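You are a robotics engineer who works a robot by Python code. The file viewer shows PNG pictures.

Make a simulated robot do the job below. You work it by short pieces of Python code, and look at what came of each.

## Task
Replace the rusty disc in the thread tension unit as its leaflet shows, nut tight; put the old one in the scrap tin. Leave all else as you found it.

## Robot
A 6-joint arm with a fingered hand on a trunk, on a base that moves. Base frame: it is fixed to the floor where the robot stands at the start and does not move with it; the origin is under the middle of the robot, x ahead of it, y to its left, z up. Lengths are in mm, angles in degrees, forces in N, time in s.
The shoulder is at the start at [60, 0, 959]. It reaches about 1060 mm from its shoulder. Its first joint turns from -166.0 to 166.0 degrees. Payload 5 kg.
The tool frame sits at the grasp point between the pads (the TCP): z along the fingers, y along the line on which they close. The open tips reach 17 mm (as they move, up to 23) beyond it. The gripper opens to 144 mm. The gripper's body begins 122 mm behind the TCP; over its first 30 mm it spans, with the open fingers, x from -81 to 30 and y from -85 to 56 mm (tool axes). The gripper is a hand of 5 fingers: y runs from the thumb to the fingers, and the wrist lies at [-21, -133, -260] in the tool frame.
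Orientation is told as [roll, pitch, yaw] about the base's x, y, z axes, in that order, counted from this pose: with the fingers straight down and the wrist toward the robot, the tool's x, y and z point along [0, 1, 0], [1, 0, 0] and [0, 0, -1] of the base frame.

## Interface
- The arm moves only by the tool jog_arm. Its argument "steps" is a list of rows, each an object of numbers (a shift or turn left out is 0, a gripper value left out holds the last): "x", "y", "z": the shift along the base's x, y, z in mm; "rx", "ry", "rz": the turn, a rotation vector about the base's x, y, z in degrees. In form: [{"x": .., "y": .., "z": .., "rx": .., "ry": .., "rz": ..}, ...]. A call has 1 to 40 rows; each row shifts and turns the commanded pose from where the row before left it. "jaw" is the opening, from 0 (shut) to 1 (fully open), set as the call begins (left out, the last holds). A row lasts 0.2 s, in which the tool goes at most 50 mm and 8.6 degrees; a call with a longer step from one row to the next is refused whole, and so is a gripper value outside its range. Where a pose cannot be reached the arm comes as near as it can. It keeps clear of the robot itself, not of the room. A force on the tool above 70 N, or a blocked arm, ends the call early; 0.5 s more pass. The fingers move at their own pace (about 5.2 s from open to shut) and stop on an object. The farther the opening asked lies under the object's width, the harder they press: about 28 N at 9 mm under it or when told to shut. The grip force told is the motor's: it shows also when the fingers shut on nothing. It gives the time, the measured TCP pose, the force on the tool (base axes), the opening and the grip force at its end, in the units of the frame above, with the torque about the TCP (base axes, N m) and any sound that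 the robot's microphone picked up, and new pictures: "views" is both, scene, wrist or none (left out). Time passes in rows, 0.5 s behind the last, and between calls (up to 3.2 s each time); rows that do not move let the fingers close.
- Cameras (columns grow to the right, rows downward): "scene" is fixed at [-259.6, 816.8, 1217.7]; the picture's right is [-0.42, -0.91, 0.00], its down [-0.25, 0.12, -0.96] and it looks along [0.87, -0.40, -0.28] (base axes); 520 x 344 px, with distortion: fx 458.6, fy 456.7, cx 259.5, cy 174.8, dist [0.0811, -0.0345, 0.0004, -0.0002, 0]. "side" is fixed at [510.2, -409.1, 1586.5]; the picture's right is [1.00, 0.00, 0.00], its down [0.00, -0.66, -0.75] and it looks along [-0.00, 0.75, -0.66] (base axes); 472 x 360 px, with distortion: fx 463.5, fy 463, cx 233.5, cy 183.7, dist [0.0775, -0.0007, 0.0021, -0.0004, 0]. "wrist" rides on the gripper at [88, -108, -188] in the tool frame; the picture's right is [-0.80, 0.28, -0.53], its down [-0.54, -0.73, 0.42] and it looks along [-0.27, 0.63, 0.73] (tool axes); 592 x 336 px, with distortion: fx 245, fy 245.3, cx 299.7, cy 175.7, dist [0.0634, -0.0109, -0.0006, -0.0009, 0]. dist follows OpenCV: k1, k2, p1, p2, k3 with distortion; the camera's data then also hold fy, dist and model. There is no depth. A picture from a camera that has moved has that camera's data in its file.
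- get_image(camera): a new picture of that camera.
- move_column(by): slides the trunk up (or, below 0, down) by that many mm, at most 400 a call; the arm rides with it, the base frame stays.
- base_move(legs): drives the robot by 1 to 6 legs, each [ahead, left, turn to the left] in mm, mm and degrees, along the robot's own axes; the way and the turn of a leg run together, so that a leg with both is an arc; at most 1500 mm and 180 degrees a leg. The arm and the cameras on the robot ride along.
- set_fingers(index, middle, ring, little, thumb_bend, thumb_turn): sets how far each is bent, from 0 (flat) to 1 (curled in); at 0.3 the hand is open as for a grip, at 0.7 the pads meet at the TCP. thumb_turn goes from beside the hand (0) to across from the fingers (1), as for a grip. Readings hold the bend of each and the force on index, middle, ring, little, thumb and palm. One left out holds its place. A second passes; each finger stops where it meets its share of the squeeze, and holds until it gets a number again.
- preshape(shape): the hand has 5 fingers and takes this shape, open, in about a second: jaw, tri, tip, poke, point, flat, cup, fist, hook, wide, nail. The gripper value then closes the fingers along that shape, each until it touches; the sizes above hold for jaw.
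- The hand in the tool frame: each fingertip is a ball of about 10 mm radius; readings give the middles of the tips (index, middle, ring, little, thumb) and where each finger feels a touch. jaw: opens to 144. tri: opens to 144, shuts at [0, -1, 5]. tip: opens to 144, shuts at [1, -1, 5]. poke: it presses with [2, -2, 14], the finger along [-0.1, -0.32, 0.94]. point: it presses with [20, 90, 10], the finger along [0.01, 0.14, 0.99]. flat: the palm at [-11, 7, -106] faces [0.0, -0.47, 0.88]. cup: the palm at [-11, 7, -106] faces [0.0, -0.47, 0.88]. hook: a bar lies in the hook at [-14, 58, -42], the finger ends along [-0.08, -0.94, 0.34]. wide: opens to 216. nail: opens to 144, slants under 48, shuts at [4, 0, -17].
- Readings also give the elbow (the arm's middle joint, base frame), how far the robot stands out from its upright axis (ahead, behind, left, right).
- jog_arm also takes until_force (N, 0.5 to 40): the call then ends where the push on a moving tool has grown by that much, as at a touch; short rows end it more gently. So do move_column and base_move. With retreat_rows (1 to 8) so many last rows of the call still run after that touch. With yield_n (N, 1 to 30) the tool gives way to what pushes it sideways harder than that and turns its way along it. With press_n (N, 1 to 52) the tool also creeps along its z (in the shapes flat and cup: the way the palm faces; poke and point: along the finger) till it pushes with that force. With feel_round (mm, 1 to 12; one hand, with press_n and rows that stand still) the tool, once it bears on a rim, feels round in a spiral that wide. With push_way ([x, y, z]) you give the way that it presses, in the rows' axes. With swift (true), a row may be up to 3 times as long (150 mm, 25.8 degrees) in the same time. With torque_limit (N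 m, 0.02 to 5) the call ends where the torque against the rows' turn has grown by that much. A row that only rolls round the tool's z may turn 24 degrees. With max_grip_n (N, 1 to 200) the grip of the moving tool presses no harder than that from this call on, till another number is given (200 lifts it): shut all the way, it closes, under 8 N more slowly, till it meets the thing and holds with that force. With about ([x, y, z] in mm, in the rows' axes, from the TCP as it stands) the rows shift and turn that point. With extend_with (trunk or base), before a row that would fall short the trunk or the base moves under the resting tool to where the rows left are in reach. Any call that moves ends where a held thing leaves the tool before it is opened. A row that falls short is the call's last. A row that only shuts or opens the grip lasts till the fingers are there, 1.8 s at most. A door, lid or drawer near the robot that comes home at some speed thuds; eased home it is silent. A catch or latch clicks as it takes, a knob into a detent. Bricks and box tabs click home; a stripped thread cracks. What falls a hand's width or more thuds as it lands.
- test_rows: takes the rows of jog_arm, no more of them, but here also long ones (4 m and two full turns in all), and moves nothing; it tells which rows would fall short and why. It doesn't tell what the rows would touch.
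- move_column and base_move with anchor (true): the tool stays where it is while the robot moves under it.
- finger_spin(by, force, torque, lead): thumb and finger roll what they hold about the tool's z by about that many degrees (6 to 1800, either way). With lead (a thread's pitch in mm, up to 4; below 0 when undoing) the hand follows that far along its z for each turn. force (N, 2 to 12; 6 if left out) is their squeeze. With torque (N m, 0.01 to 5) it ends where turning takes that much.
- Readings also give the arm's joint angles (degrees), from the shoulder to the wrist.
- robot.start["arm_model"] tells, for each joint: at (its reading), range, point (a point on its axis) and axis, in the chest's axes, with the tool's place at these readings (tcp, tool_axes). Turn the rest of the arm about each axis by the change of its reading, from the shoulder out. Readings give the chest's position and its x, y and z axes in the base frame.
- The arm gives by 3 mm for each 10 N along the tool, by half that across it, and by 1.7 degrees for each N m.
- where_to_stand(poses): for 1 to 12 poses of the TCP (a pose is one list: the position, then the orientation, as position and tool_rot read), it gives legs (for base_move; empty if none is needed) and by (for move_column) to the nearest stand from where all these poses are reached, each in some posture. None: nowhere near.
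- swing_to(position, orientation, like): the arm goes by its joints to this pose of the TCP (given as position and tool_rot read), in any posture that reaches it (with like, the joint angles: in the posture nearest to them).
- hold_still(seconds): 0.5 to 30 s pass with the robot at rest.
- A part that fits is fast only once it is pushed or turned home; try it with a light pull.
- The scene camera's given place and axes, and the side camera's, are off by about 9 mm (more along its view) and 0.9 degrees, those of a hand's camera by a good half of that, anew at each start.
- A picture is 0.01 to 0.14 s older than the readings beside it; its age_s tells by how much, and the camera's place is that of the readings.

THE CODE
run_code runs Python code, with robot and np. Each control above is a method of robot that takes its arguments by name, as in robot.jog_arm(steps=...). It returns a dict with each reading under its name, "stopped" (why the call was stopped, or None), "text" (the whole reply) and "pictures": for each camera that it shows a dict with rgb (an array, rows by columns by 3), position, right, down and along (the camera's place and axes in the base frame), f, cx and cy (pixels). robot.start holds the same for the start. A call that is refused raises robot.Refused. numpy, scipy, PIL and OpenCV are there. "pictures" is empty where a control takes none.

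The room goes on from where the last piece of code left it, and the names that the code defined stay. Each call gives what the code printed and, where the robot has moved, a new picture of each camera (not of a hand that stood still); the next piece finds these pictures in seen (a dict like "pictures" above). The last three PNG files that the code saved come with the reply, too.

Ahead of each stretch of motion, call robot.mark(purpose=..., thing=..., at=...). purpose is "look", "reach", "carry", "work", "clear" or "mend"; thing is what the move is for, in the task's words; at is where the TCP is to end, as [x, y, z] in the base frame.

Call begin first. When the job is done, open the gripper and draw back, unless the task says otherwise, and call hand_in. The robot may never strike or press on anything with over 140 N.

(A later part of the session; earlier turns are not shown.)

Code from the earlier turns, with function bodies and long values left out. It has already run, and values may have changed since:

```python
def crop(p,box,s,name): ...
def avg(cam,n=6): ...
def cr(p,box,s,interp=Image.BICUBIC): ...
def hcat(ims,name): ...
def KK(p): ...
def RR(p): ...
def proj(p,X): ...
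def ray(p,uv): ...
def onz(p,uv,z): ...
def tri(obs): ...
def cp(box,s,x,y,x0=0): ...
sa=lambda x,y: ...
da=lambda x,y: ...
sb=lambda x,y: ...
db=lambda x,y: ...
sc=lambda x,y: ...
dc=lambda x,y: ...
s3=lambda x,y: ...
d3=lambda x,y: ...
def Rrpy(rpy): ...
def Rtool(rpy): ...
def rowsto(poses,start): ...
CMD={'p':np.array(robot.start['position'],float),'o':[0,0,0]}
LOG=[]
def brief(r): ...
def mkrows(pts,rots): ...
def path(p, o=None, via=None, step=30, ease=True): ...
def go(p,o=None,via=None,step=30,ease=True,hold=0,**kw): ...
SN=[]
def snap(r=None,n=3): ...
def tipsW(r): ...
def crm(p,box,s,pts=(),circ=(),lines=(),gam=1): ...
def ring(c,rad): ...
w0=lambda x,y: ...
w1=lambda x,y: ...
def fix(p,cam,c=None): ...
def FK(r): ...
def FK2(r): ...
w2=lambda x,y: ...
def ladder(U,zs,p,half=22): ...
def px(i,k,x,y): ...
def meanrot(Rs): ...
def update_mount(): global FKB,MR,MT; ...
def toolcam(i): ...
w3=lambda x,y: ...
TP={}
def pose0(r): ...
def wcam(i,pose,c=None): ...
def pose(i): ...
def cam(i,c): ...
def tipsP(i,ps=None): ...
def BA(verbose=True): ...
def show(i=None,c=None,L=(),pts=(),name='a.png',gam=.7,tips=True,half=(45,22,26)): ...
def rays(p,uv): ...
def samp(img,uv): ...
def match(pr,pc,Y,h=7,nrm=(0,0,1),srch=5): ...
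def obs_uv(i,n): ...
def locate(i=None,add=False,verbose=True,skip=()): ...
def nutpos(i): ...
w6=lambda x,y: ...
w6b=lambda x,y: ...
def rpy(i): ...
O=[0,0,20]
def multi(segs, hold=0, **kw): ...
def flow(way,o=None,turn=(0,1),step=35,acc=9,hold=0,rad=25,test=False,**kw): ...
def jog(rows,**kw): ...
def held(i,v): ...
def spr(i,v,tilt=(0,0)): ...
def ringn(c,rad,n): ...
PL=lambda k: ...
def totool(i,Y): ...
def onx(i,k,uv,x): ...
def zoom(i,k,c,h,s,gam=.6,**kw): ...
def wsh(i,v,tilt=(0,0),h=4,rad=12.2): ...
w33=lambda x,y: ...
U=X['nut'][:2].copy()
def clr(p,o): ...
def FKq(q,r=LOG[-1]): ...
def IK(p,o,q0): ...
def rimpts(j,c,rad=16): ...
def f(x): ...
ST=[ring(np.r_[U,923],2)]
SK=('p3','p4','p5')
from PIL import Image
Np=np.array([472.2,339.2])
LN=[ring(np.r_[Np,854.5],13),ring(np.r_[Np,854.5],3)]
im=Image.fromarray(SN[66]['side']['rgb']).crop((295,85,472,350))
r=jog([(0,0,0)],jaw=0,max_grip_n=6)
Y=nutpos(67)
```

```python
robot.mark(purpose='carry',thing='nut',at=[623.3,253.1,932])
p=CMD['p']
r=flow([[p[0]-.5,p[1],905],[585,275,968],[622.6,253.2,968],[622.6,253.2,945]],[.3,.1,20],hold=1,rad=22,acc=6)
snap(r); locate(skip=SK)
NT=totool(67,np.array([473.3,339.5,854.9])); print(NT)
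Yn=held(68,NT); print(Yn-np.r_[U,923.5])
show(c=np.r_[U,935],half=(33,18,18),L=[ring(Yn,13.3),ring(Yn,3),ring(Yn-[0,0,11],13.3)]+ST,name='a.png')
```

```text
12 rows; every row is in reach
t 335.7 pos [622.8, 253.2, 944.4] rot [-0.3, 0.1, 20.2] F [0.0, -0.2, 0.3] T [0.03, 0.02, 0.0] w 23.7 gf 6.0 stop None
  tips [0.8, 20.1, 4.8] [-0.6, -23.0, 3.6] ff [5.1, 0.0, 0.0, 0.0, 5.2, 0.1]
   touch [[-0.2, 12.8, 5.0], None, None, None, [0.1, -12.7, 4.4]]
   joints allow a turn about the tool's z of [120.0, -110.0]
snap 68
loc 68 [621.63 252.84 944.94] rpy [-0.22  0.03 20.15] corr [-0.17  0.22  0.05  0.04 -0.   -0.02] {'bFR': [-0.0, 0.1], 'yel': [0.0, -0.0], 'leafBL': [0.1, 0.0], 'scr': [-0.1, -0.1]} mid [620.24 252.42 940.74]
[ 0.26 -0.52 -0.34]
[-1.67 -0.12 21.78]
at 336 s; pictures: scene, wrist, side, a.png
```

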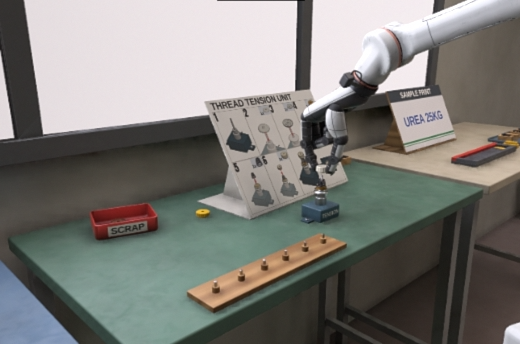

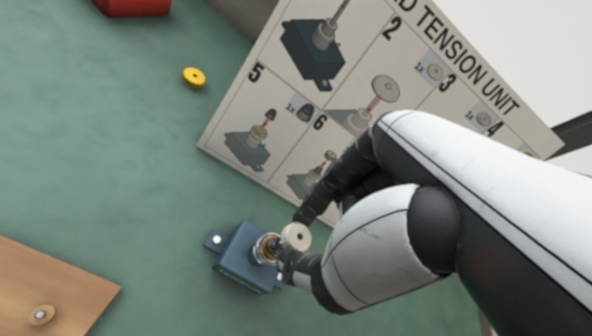

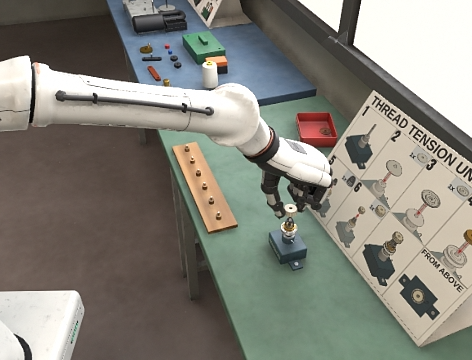

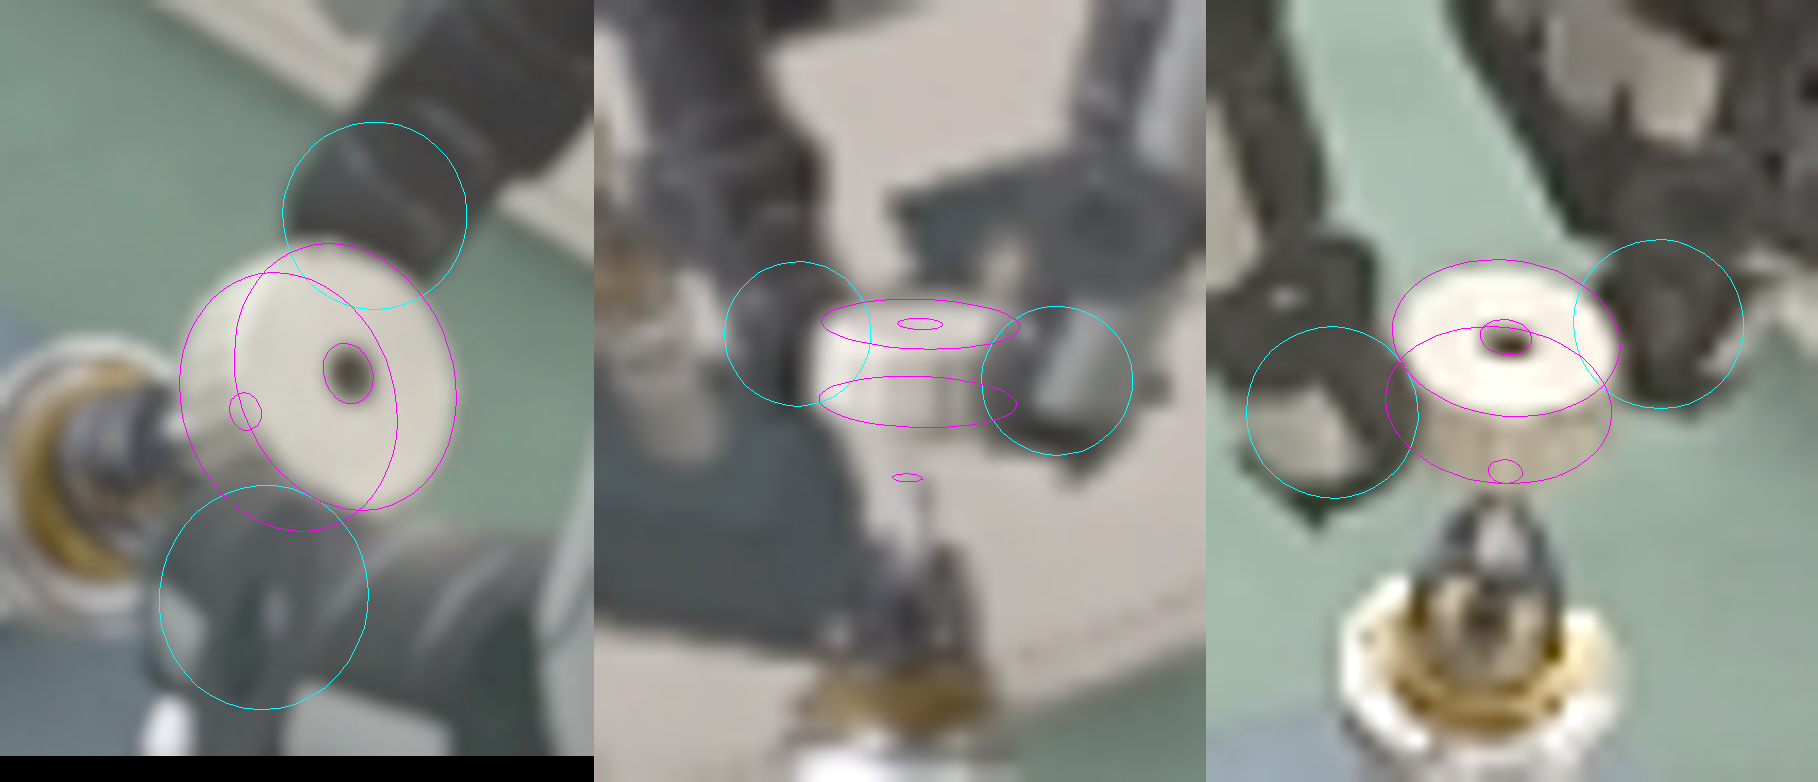

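```python
Yt=tri([(cam(68,'wrist'),px(68,'wrist',350,375)),(cam(68,'side'),px(68,'side',1512,343))]); print(Yt, Yt[0]-np.r_[U,923.5])
d=np.clip((U-Yt[0][:2])*.75,-1.3,1.3); print(d)
NT=totool(68,Yt[0])
r=jog([(d[0]*.6,d[1]*.6,-2),(d[0]*.4,d[1]*.4,-2),(0,0,-1.5)]+[(0,0,-1)]*10,until_force=3)
snap(r); locate(skip=SK)
Yn=held(69,NT); print(Yn-np.r_[U,928.3]); nutpos(69)
show(c=np.r_[U,925],half=(33,18,18),L=[ring(Yn,13.3),ring(Yn,3),ring(Yn-[0,0,11],13.3)],name='a.png')
```

```text
(array([621.68, 252.51, 944.62]), [array([ 0.1, -0.1]), array([-0.1,  0. ])]) [-1.05 -0.52 21.12]
[0.79 0.39]
t 338.5 pos [622.5, 253.9, 933.8] rot [-0.3, 0.1, 20.2] F [0.0, 0.3, -1.1] T [0.01, -0.03, -0.02] w 23.7 gf 5.4 stop stopped in row 11: the force on the tool changed by as much as was asked; the commanded pose now lies on the row's line, as far along as the tool got
  tips [1.5, 20.6, 5.4] [-0.6, -23.0, 3.6] ff [5.1, 0.0, 0.0, 0.0, 4.6, 0.0]
   touch [[-1.0, 13.5, 5.5], None, None, None, [0.5, -13.1, 4.3]]
   joints allow a turn about the tool's z of [130.0, -110.0]
   stopped in row 11 the force on the tool changed by as much as was asked; the commanded pose now lies on the row's line, as far along as the tool got
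snap 69
loc 69 [622.3  253.45 933.24] rpy [-0.31  0.07 20.1 ] corr [ 0.15 -0.08  0.07 -0.03 -0.01 -0.09] {'bFR': [-0.0, 0.1], 'yel': [0.1, 0.0], 'leafBL': [0.0, 0.1], 'scr': [-0.0, -0.4]} mid [621.02 253.44 928.73]
[-0.39  0.09  4.62]
nut (array([622.47, 252.88, 932.92]), [array([ 0.1, -0.2]), array([-0.1,  0. ])]) 0.9905906380476094 0.9759662865004322
at 338 s; pictures: scene, wrist, side, a.png
```

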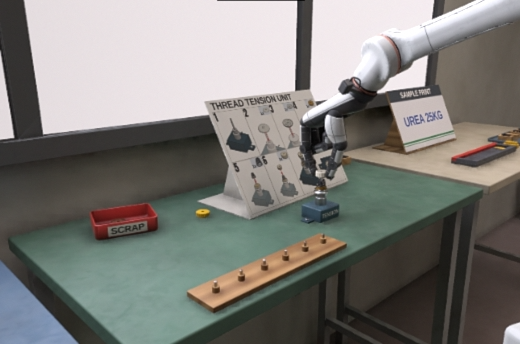

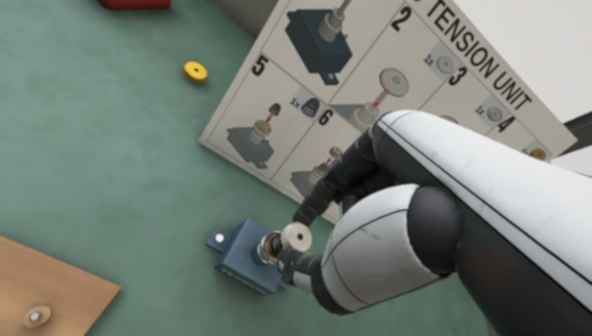

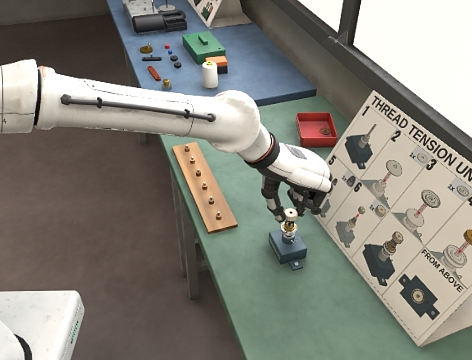

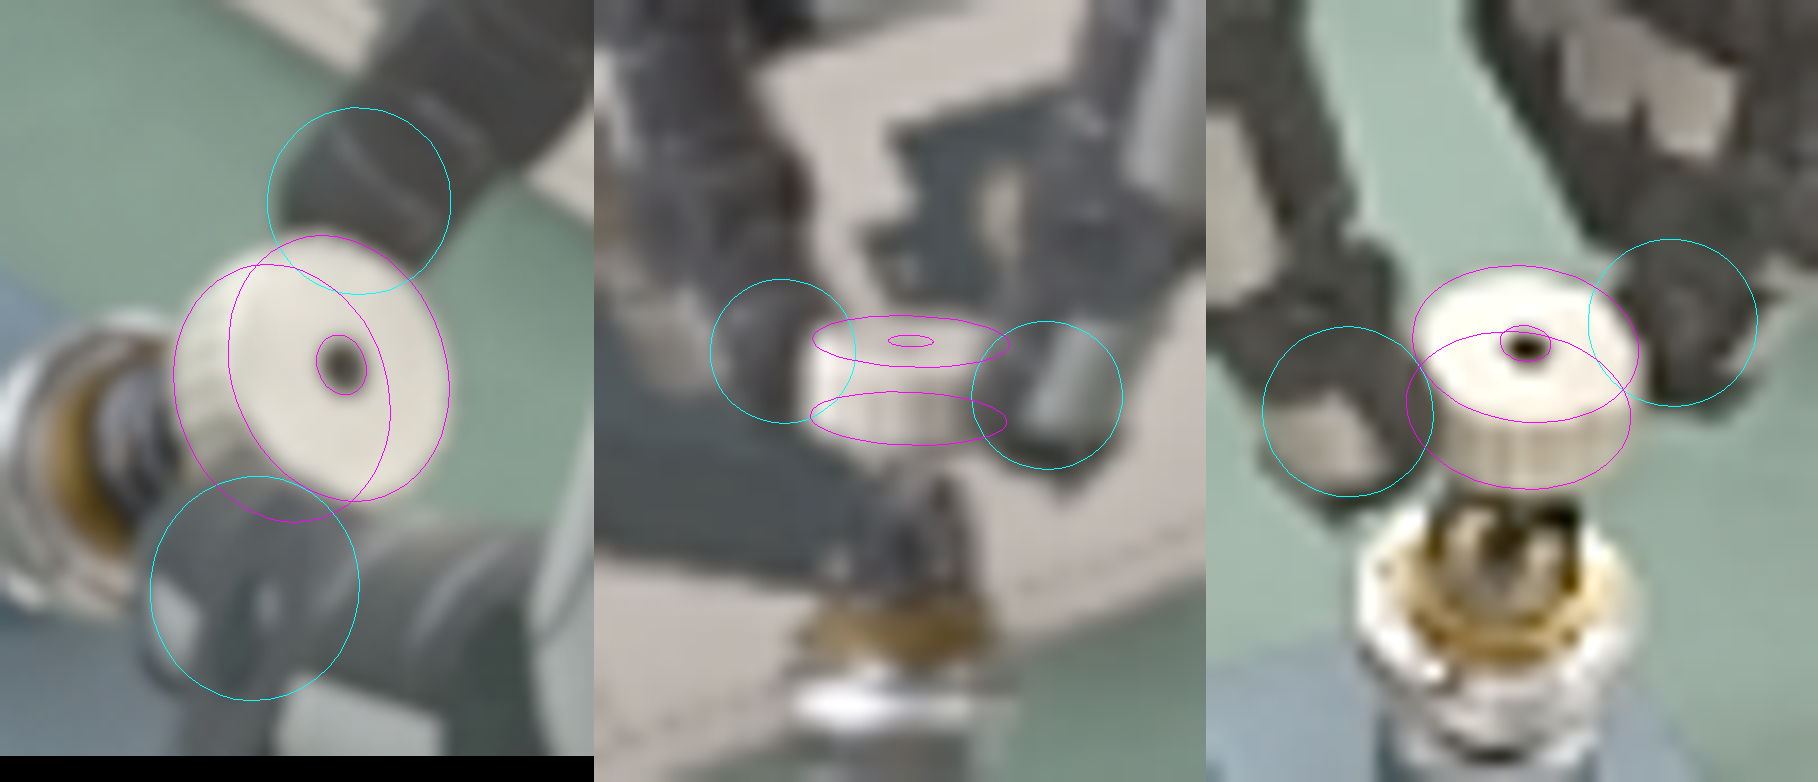

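```python
robot.mark(purpose='work',thing='nut',at=[622.7,253.2,928.3])
r=robot.finger_spin(by=1800,force=6,torque=.12,lead=1.0); LOG.append(r); brief(r)
snap(r); i=len(SN)-1; CMD['o']=list(rpy(i)); CMD['p']=pose(i)[0]
Yn=np.r_[U,928.3]
show(c=np.r_[U,925],half=(33,18,18),L=[ring(Yn,13.3),ring(Yn,3),ring(Yn-[0,0,11],13.3)],name='a.png')
```

```text
t 404.6 pos [624.7, 252.8, 930.4] rot [0.6, 0.2, 25.0] F [0.8, -1.7, -0.2] T [0.01, 0.0, -0.01] w 34.1 gf 0.1 stop the twist at the wrist rose to the torque asked for
  tips [0.8, 26.2, 5.7] [0.3, -28.2, 3.9] ff [0.0, 0.0, 0.0, 0.1, 0.1, 0.1]
   mean force [-0.07, 0.02, 0.12]
   fingers rolled 1136.0
   strokes 27
snap 70
at 405 s; pictures: scene, wrist, side, a.png
```

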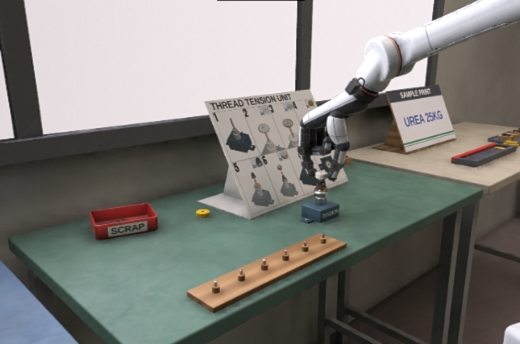

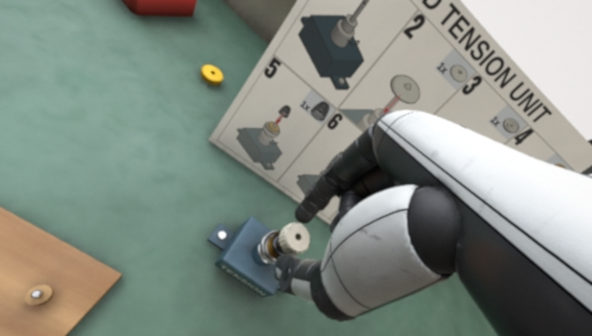

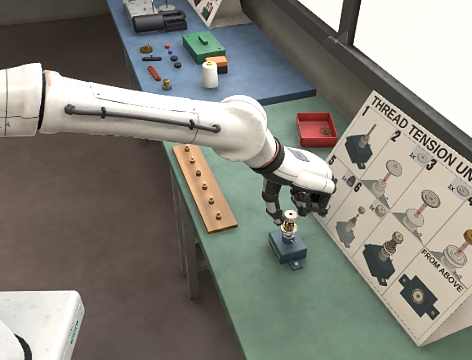

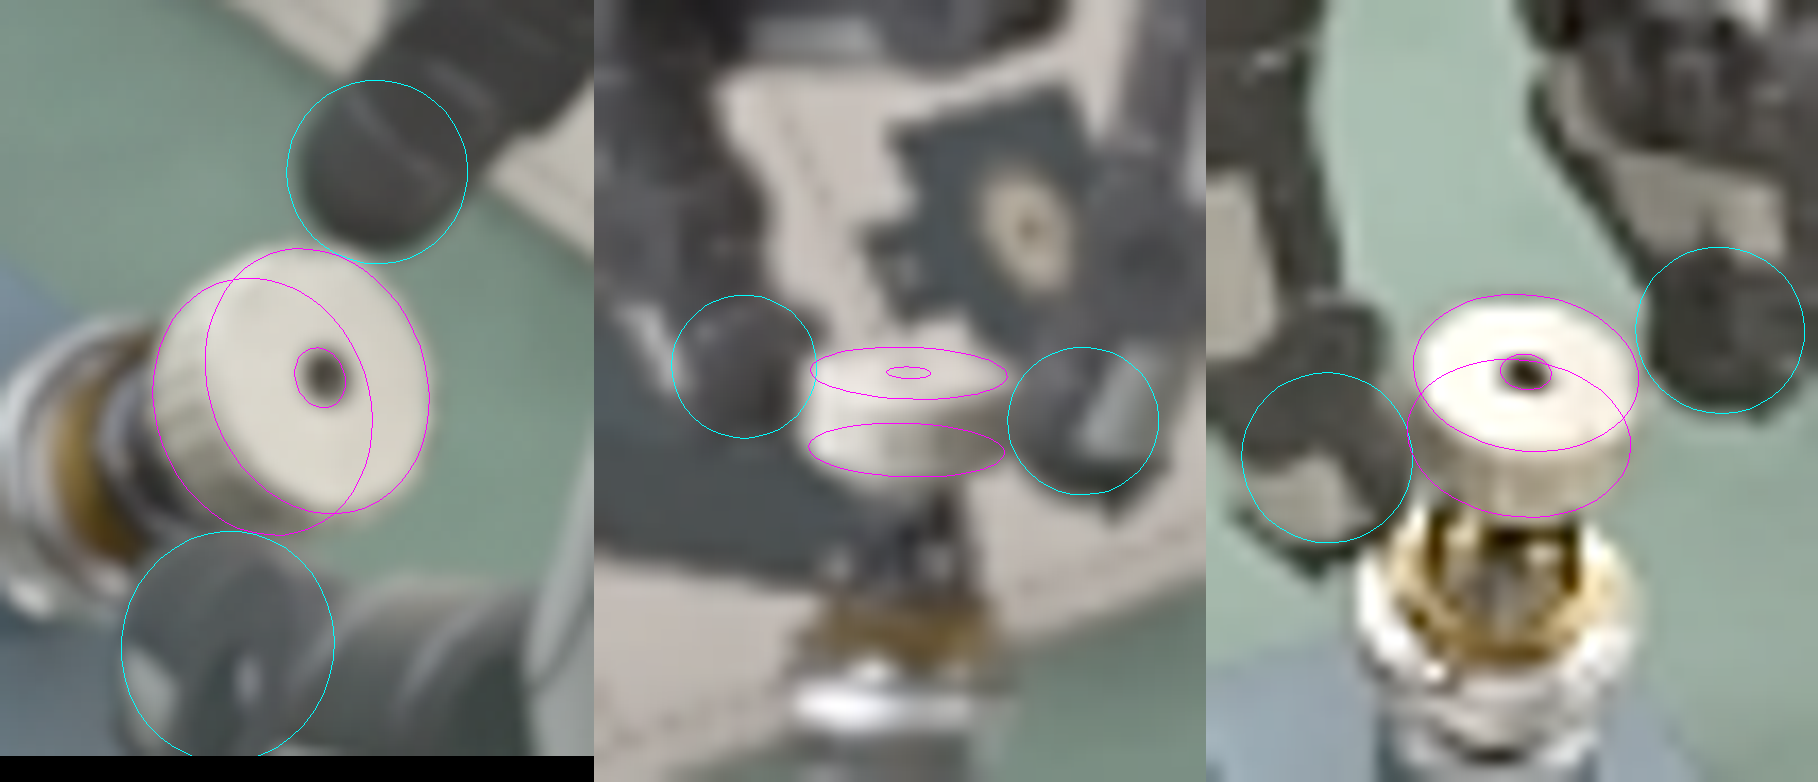

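```python
print(LOG[-1]['text'][LOG[-1]['text'].find('chest axes'):])
snap(LOG[-1],n=8); locate(skip=SK)
for j in [2,3,4,5,69,70,71]:
    try: print(j,end=' '); nutpos(j)
    except Exception as e: print(e)
ims=[]
for j in [0,3,5,69,71]:
    p=cam(j,'side'); u,v=np.round(proj(p,np.r_[U,915])).astype(int)
    ims.append(crm(p,(u-12,v-16,u+12,v+20),15,lines=[ring(np.r_[U,928.3],3)],gam=1))
hcat(ims,'a.png')
ims=[]
for j in [0,3,5,69,71]:
    p=cam(j,'scene'); u,v=np.round(proj(p,np.r_[U,910])).astype(int)
    ims.append(crm(p,(u-12,v-16,u+12,v+20),15,lines=[ring(np.r_[U,928.3],3)],gam=1))
hcat(ims,'b.png')
ims=[]
for j in [3,71]:
    p=cam(j,'wrist'); u,v=np.round(proj(p,np.r_[U,920])).astype(int)
    ims.append(crm(p,(u-35,v-25,u+25,v+25),14,gam=1))
hcat(ims,'c.png')
```

```text
chest axes: [[1.0, 0.0, -0.0009], [0.0, 1.0, -0.001], [0.0009, 0.001, 1.0]]
fingers rolled: 1136.0
strokes: 27
stopped: the twist at the wrist rose to the torque asked for
snap 71
loc 71 [623.45 252.3  930.01] rpy [ 0.55  0.23 24.95] corr [-0.6  -0.08 -0.05 -0.05  0.04 -0.1 ] {'bFR': [-0.2, 0.1], 'yel': [-0.0, -0.0], 'leafBL': [0.3, 0.3], 'scr': [0.0, -0.4]} mid [622.27 252.41 925.22]
2 nut (array([622.69, 253.07, 928.31]), [array([-0. ,  0.1]), array([ 0., -0.])]) 0.9728778275761032 0.9836352286818151
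3 nut (array([622.73, 253.03, 928.31]), [array([0., 0.]), array([-0.,  0.])]) 1.0 1.0
4 nut (array([622.59, 253.11, 928.22]), [array([ 0.1, -0.1]), array([-0.,  0.])]) 0.9955806351574786 0.9810566931805964
5 nut (array([622.37, 253.12, 929.36]), [array([ 0.1, -0.1]), array([-0.1,  0. ])]) 0.9917138266987051 0.9869440416873
69 nut (array([622.47, 252.88, 932.92]), [array([ 0.1, -0.2]), array([-0.1,  0. ])]) 0.9905906380476094 0.9759662865004322
70 nut (array([622.9 , 252.82, 928.75]), [array([-0.1,  0.1]), array([ 0.1, -0. ])]) 0.9940416321790575 0.9854326563131323
71 nut (array([622.69, 252.79, 928.56]), [array([ 0.1, -0.1]), array([-0.,  0.])]) 0.9940248560304196 0.98534403952982
at 405 s; pictures: a.png, b.png, c.png
```

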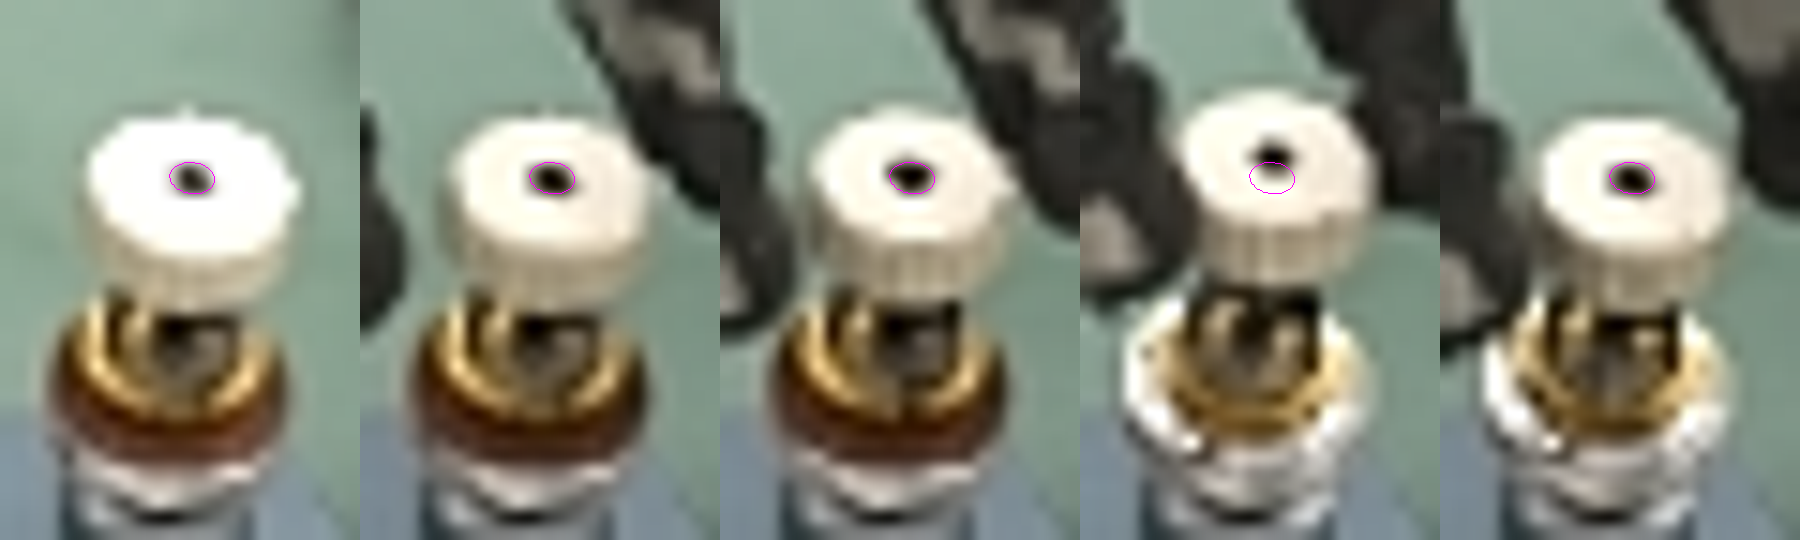

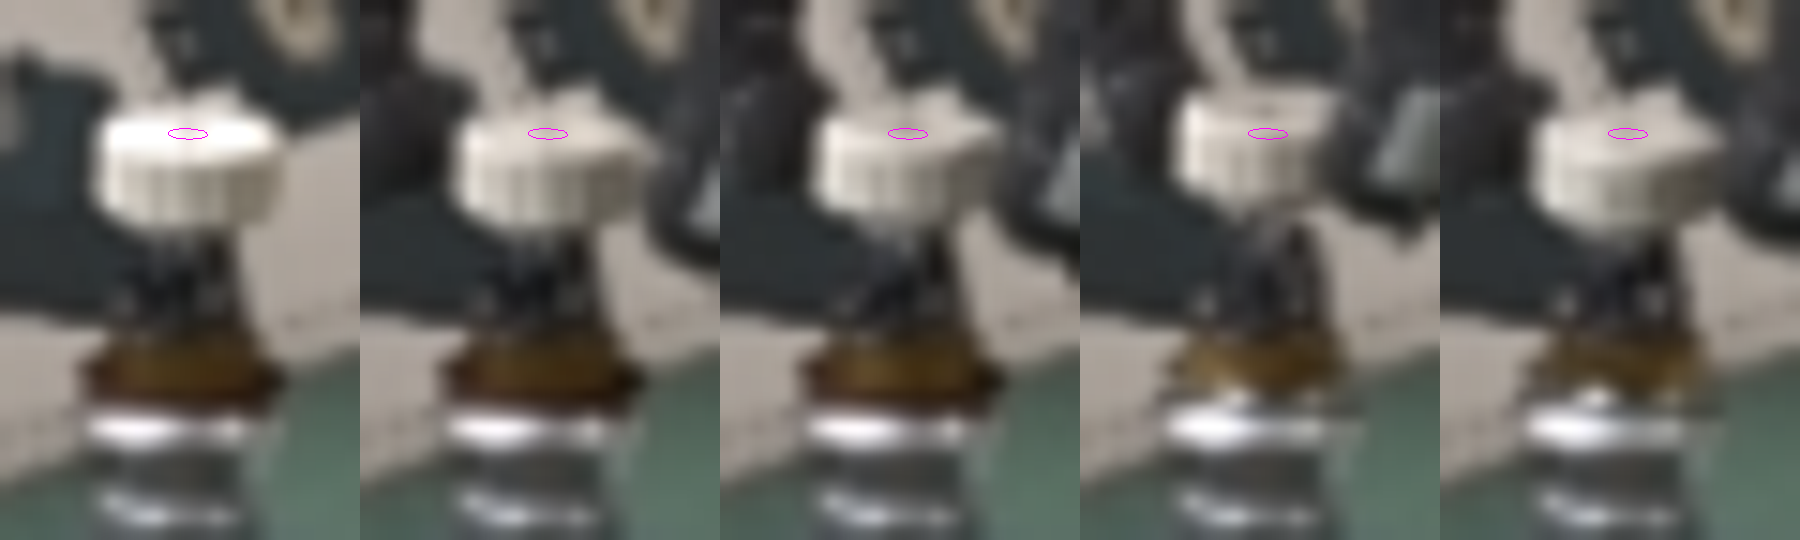

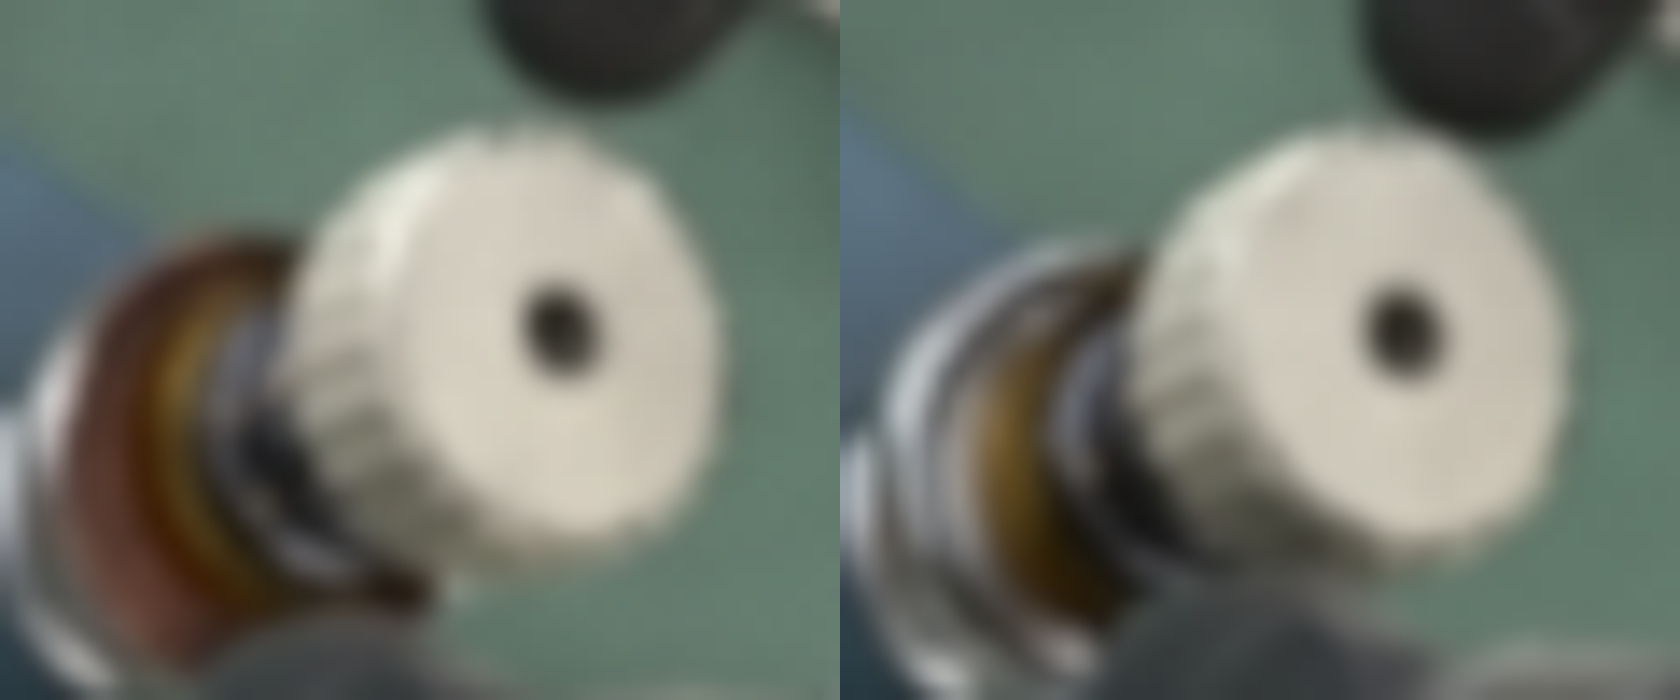

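```python
robot.mark(purpose='work',thing='nut',at=[623.7,252.7,928.3])
r=jog([(.15,.2,-.9),(.15,.2,-.8),(0,0,0),(0,0,0),(0,0,0)],jaw=0,max_grip_n=9)
r=jog([{'rz':-2}]*15,torque_limit=.14)
print(r['text'][r['text'].find('chest axes'):])
snap(r); i=len(SN)-1; locate(skip=SK); CMD['o']=list(rpy(i)); nutpos(i)
show(c=np.r_[U,925],half=(33,18,18),L=[ring(Yn,3)],name='a.png')
```

```text
t 406.6 pos [622.8, 251.7, 927.5] rot [0.6, 0.3, 25.1] F [0.9, -0.6, -0.1] T [0.03, -0.04, 0.04] w 22.9 gf 7.8 stop None
  tips [1.2, 20.4, 6.1] [0.0, -23.4, 4.6] ff [5.9, 0.1, 0.0, 0.0, 6.2, 0.0]
   mean force [0.53, -0.92, 1.67]
   touch [[-0.4, 13.0, 6.0], None, None, None, [2.1, -14.3, 3.5]]
   joints allow a turn about the tool's z of [130.0, -110.0]
t 410.8 pos [622.9, 253.4, 926.8] rot [0.8, 0.2, -4.8] F [-0.2, -1.3, -0.6] T [0.02, -0.01, 0.07] w 23.8 gf 9.7 stop None
  tips [1.0, 19.8, 5.6] [2.0, -21.6, 4.7] ff [7.2, 0.0, 0.1, 0.0, 7.5, 0.1]
   touch [[1.0, 12.3, 5.0], None, None, None, [0.6, -13.3, 3.8]]
   joints allow a turn about the tool's z of [100.0, -140.0]
chest axes: [[1.0, 0.0001, -0.0008], [-0.0001, 1.0, -0.001], [0.0008, 0.0011, 1.0]]
snap 72
loc 72 [623.28 253.47 927.53] rpy [ 0.82  0.21 -4.74] corr [ 0.42  0.34  0.2   0.01 -0.01  0.03] {'yel': [0.1, 0.1], 'leafBL': [-0.7, -0.1], 'scr': [0.4, -0.2]} mid [622.5  255.12 922.41]
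nut (array([622.55, 253.02, 927.63]), [array([-0.1,  0.5]), array([ 0.2, -0.1])]) 0.9902050213993436 0.5453170266388714
at 411 s; pictures: scene, wrist, side, a.png
```

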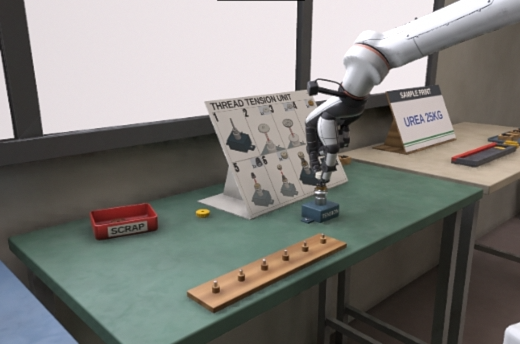

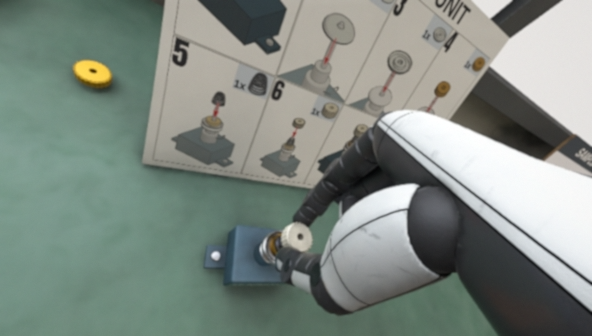

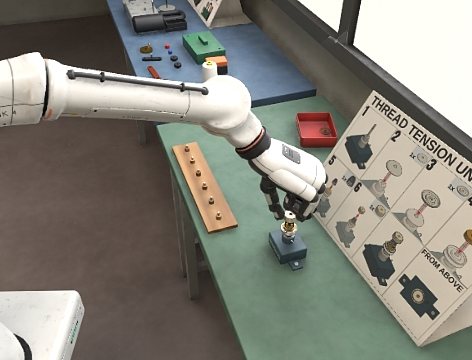

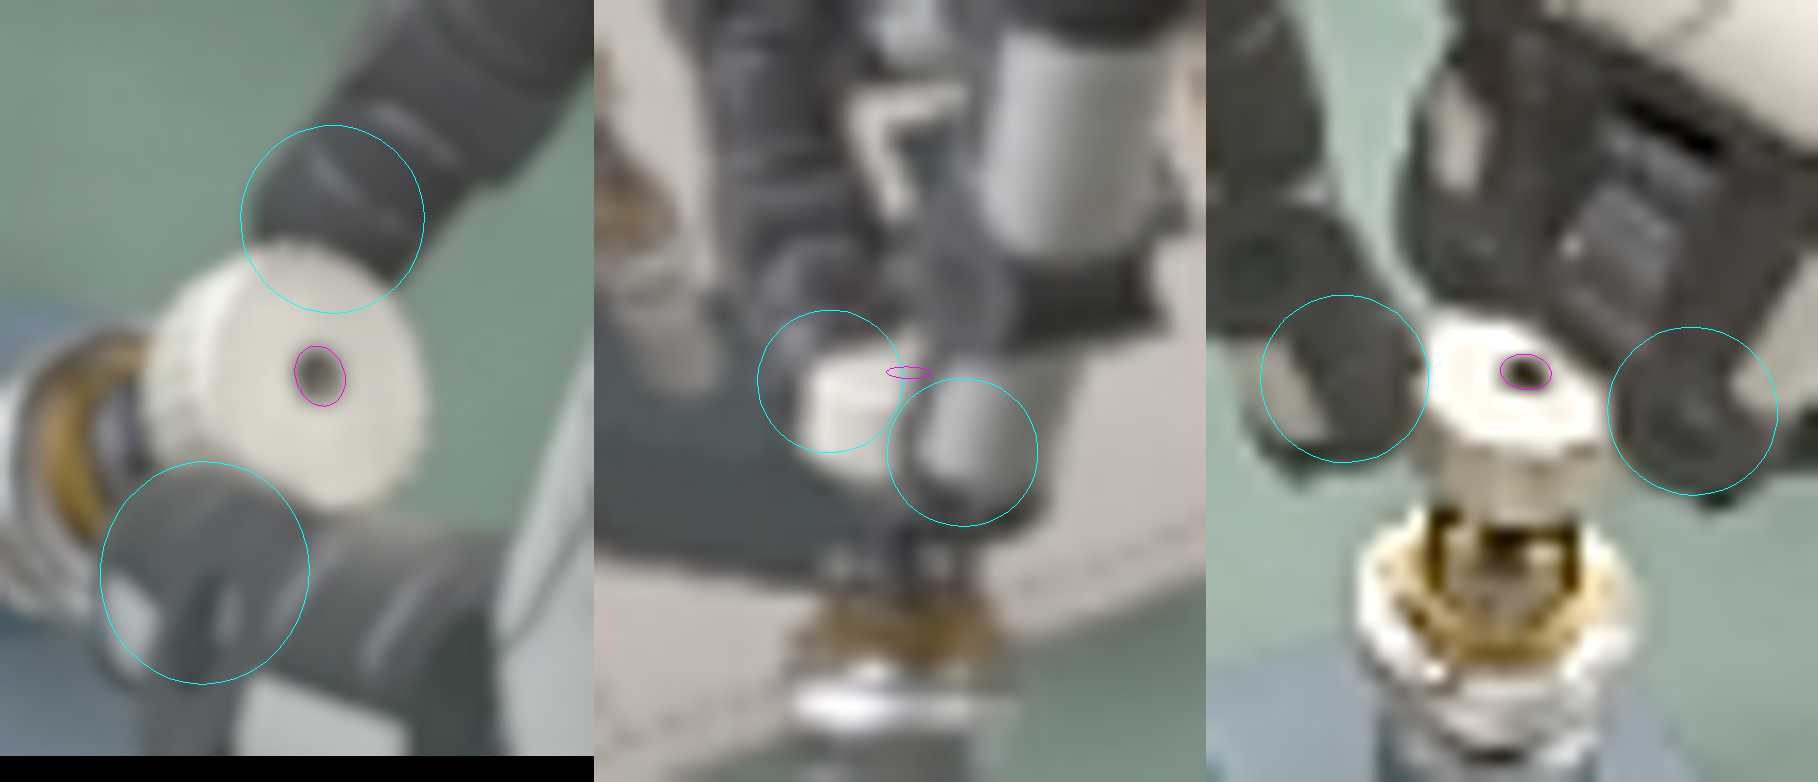

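```python
g=robot.get_image(camera='side'); print([k for k in g]); print(g['text'][:400])
Ts=[]
for k in range(3):
    r=robot.hold_still(seconds=.5); Ts.append(r['torque']); print(r['torque'],r['mean force'],r['finger forces'],r['fingertips'][0],r['fingertips'][4],r.get('touch'))
snap(LOG[-1],n=8); TP[73]=TP[72]
ims=[]
for j in [3,4,71,73]:
    p=cam(j,'side'); u,v=np.round(proj(p,np.r_[U,918])).astype(int)
    ims.append(crm(p,(u-11,v-12,u+11,v+14),20,gam=1.3))
hcat(ims,'a.png')
ims=[]
for j in [71,73]:
    p=cam(j,'wrist'); u,v=np.round(proj(p,np.r_[U,920])).astype(int)
    ims.append(crm(p,(u-35,v-25,u+25,v+25),14,gam=1.5))
hcat(ims,'c.png')
```

```text
['stopped', 'text', 'taken', 'pictures']
taken
[0.0, -0.02, 0.07] [0.21, -0.27, 0.19] [7.1, 0.0, 0.0, 0.1, 7.4, 0.0] [1.0, 19.8, 5.6] [2.0, -21.6, 4.7] [[1.1, 12.3, 5.3], None, None, None, [0.3, -12.9, 3.9]]
[0.0, 0.06, 0.06] [-0.19, 0.41, -0.15] [7.1, 0.0, 0.0, 0.0, 7.4, 0.1] [1.0, 19.8, 5.6] [1.0, -21.6, 4.0] [[0.8, 12.4, 4.7], None, None, None, [1.3, -14.2, 3.8]]
[0.0, 0.01, 0.04] [-0.04, 0.57, -0.18] [7.0, 0.0, 0.0, 0.1, 7.5, 0.0] [1.0, 19.8, 5.6] [1.0, -21.6, 4.0] [[0.9, 11.9, 4.9], None, None, None, [0.9, -14.2, 4.2]]
snap 73
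at 412 s; pictures: scene, wrist, side, a.png, c.png
```

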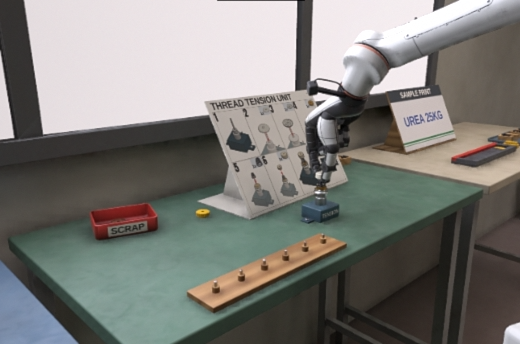

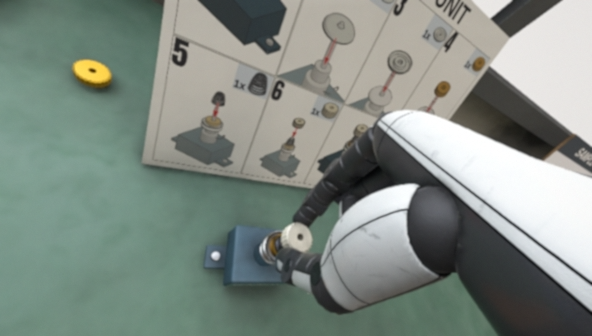

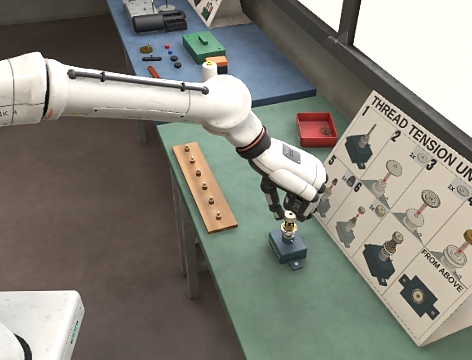

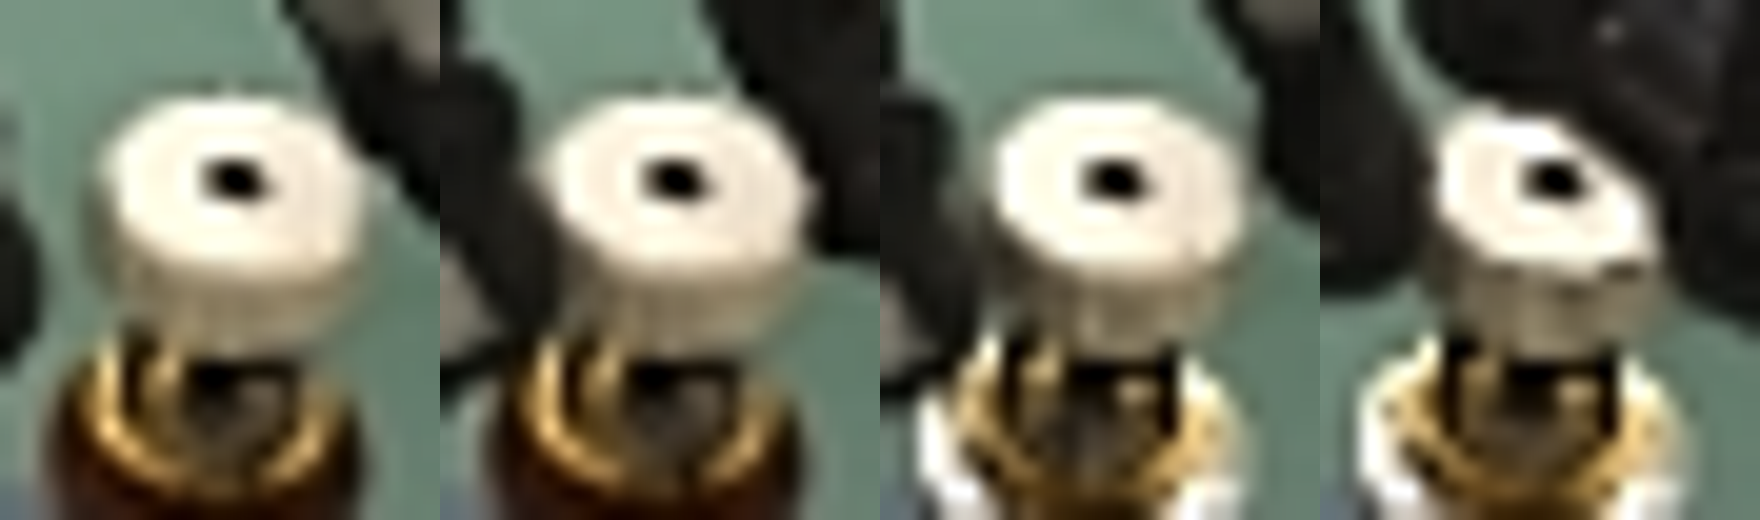

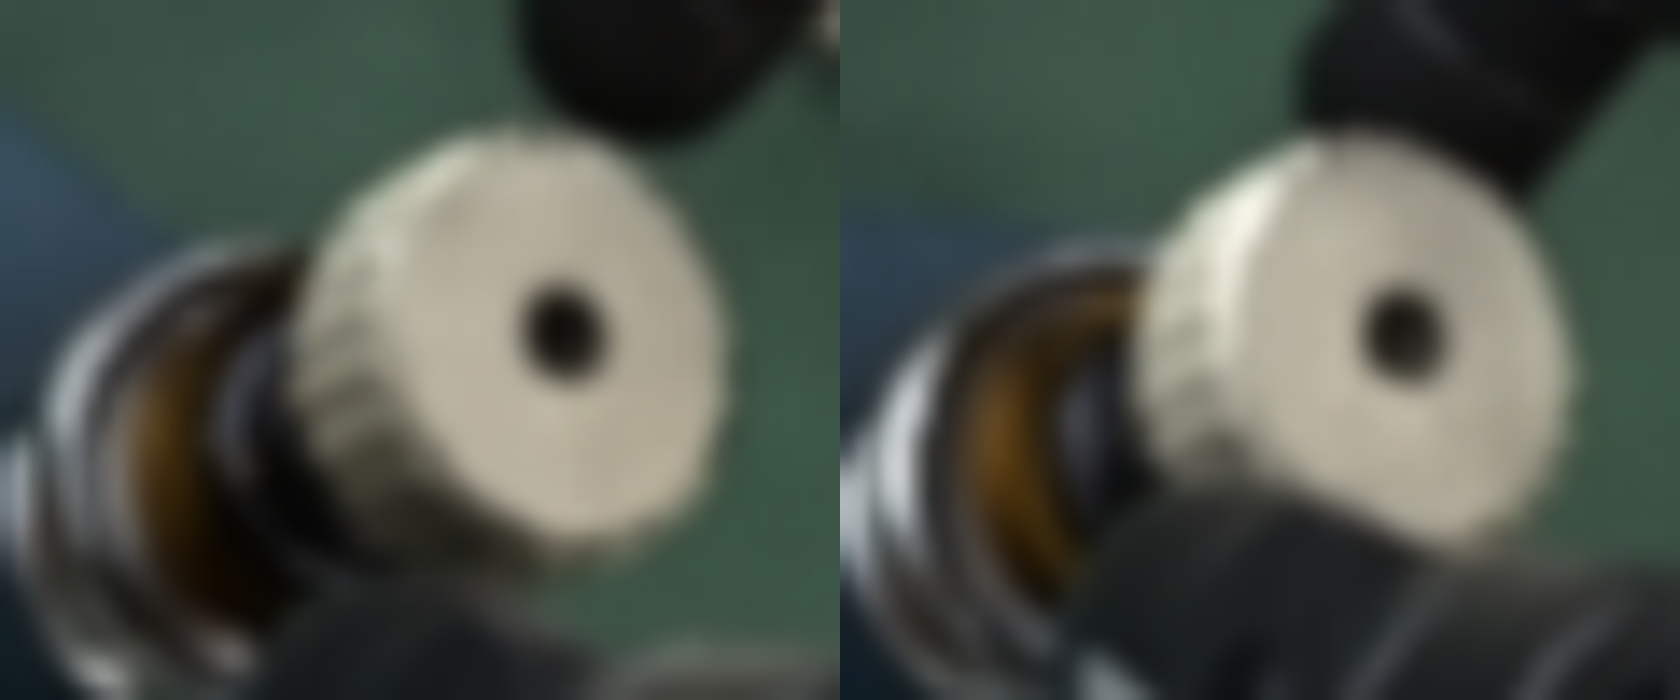

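```python
r=jog([(0,0,0)]+[{'rz':-2}]*15,jaw=0,max_grip_n=17,torque_limit=.12)
print(r['text'][r['text'].find('chest axes'):])
snap(r); i=len(SN)-1; locate(skip=SK); CMD['o']=list(rpy(i))
show(c=np.r_[U,925],half=(33,18,18),L=[ring(Yn,3)],name='a.png')
```

```text
t 414.5 pos [624.8, 253.9, 927.2] rot [0.7, 0.2, -16.9] F [-1.2, 0.7, -0.3] T [0.01, -0.02, 0.17] w 19.7 gf 17.6 stop stopped in row 8: the torque grew by the amount asked; the commanded pose is now the measured one
  tips [2.3, 19.3, 5.9] [-1.9, -22.6, 3.9] ff [14.7, 0.1, 0.0, 0.0, 16.6, 0.1]
   touch [[1.5, 12.1, 5.5], None, None, None, [-1.0, -14.0, 3.8]]
   joints allow a turn about the tool's z of [90.0, -150.0]
   stopped in row 8 the torque grew by the amount asked; the commanded pose is now the measured one
chest axes: [[1.0, -0.0002, -0.0008], [0.0002, 1.0, -0.0012], [0.0008, 0.0012, 1.0]]
stopped in row 8: the torque grew by the amount asked; the commanded pose is now the measured one
snap 74
loc 74 [624.59 254.26 927.65] rpy [  0.74   0.27 -16.93] corr [ 0.42  0.82  0.11  0.04 -0.02 -0.01] {'yel': [0.2, 0.1], 'leafBL': [-1.2, -0.2], 'scr': [0.2, -0.3]} mid [623.06 255.   922.76]
at 414 s; pictures: scene, wrist, side, a.png
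```

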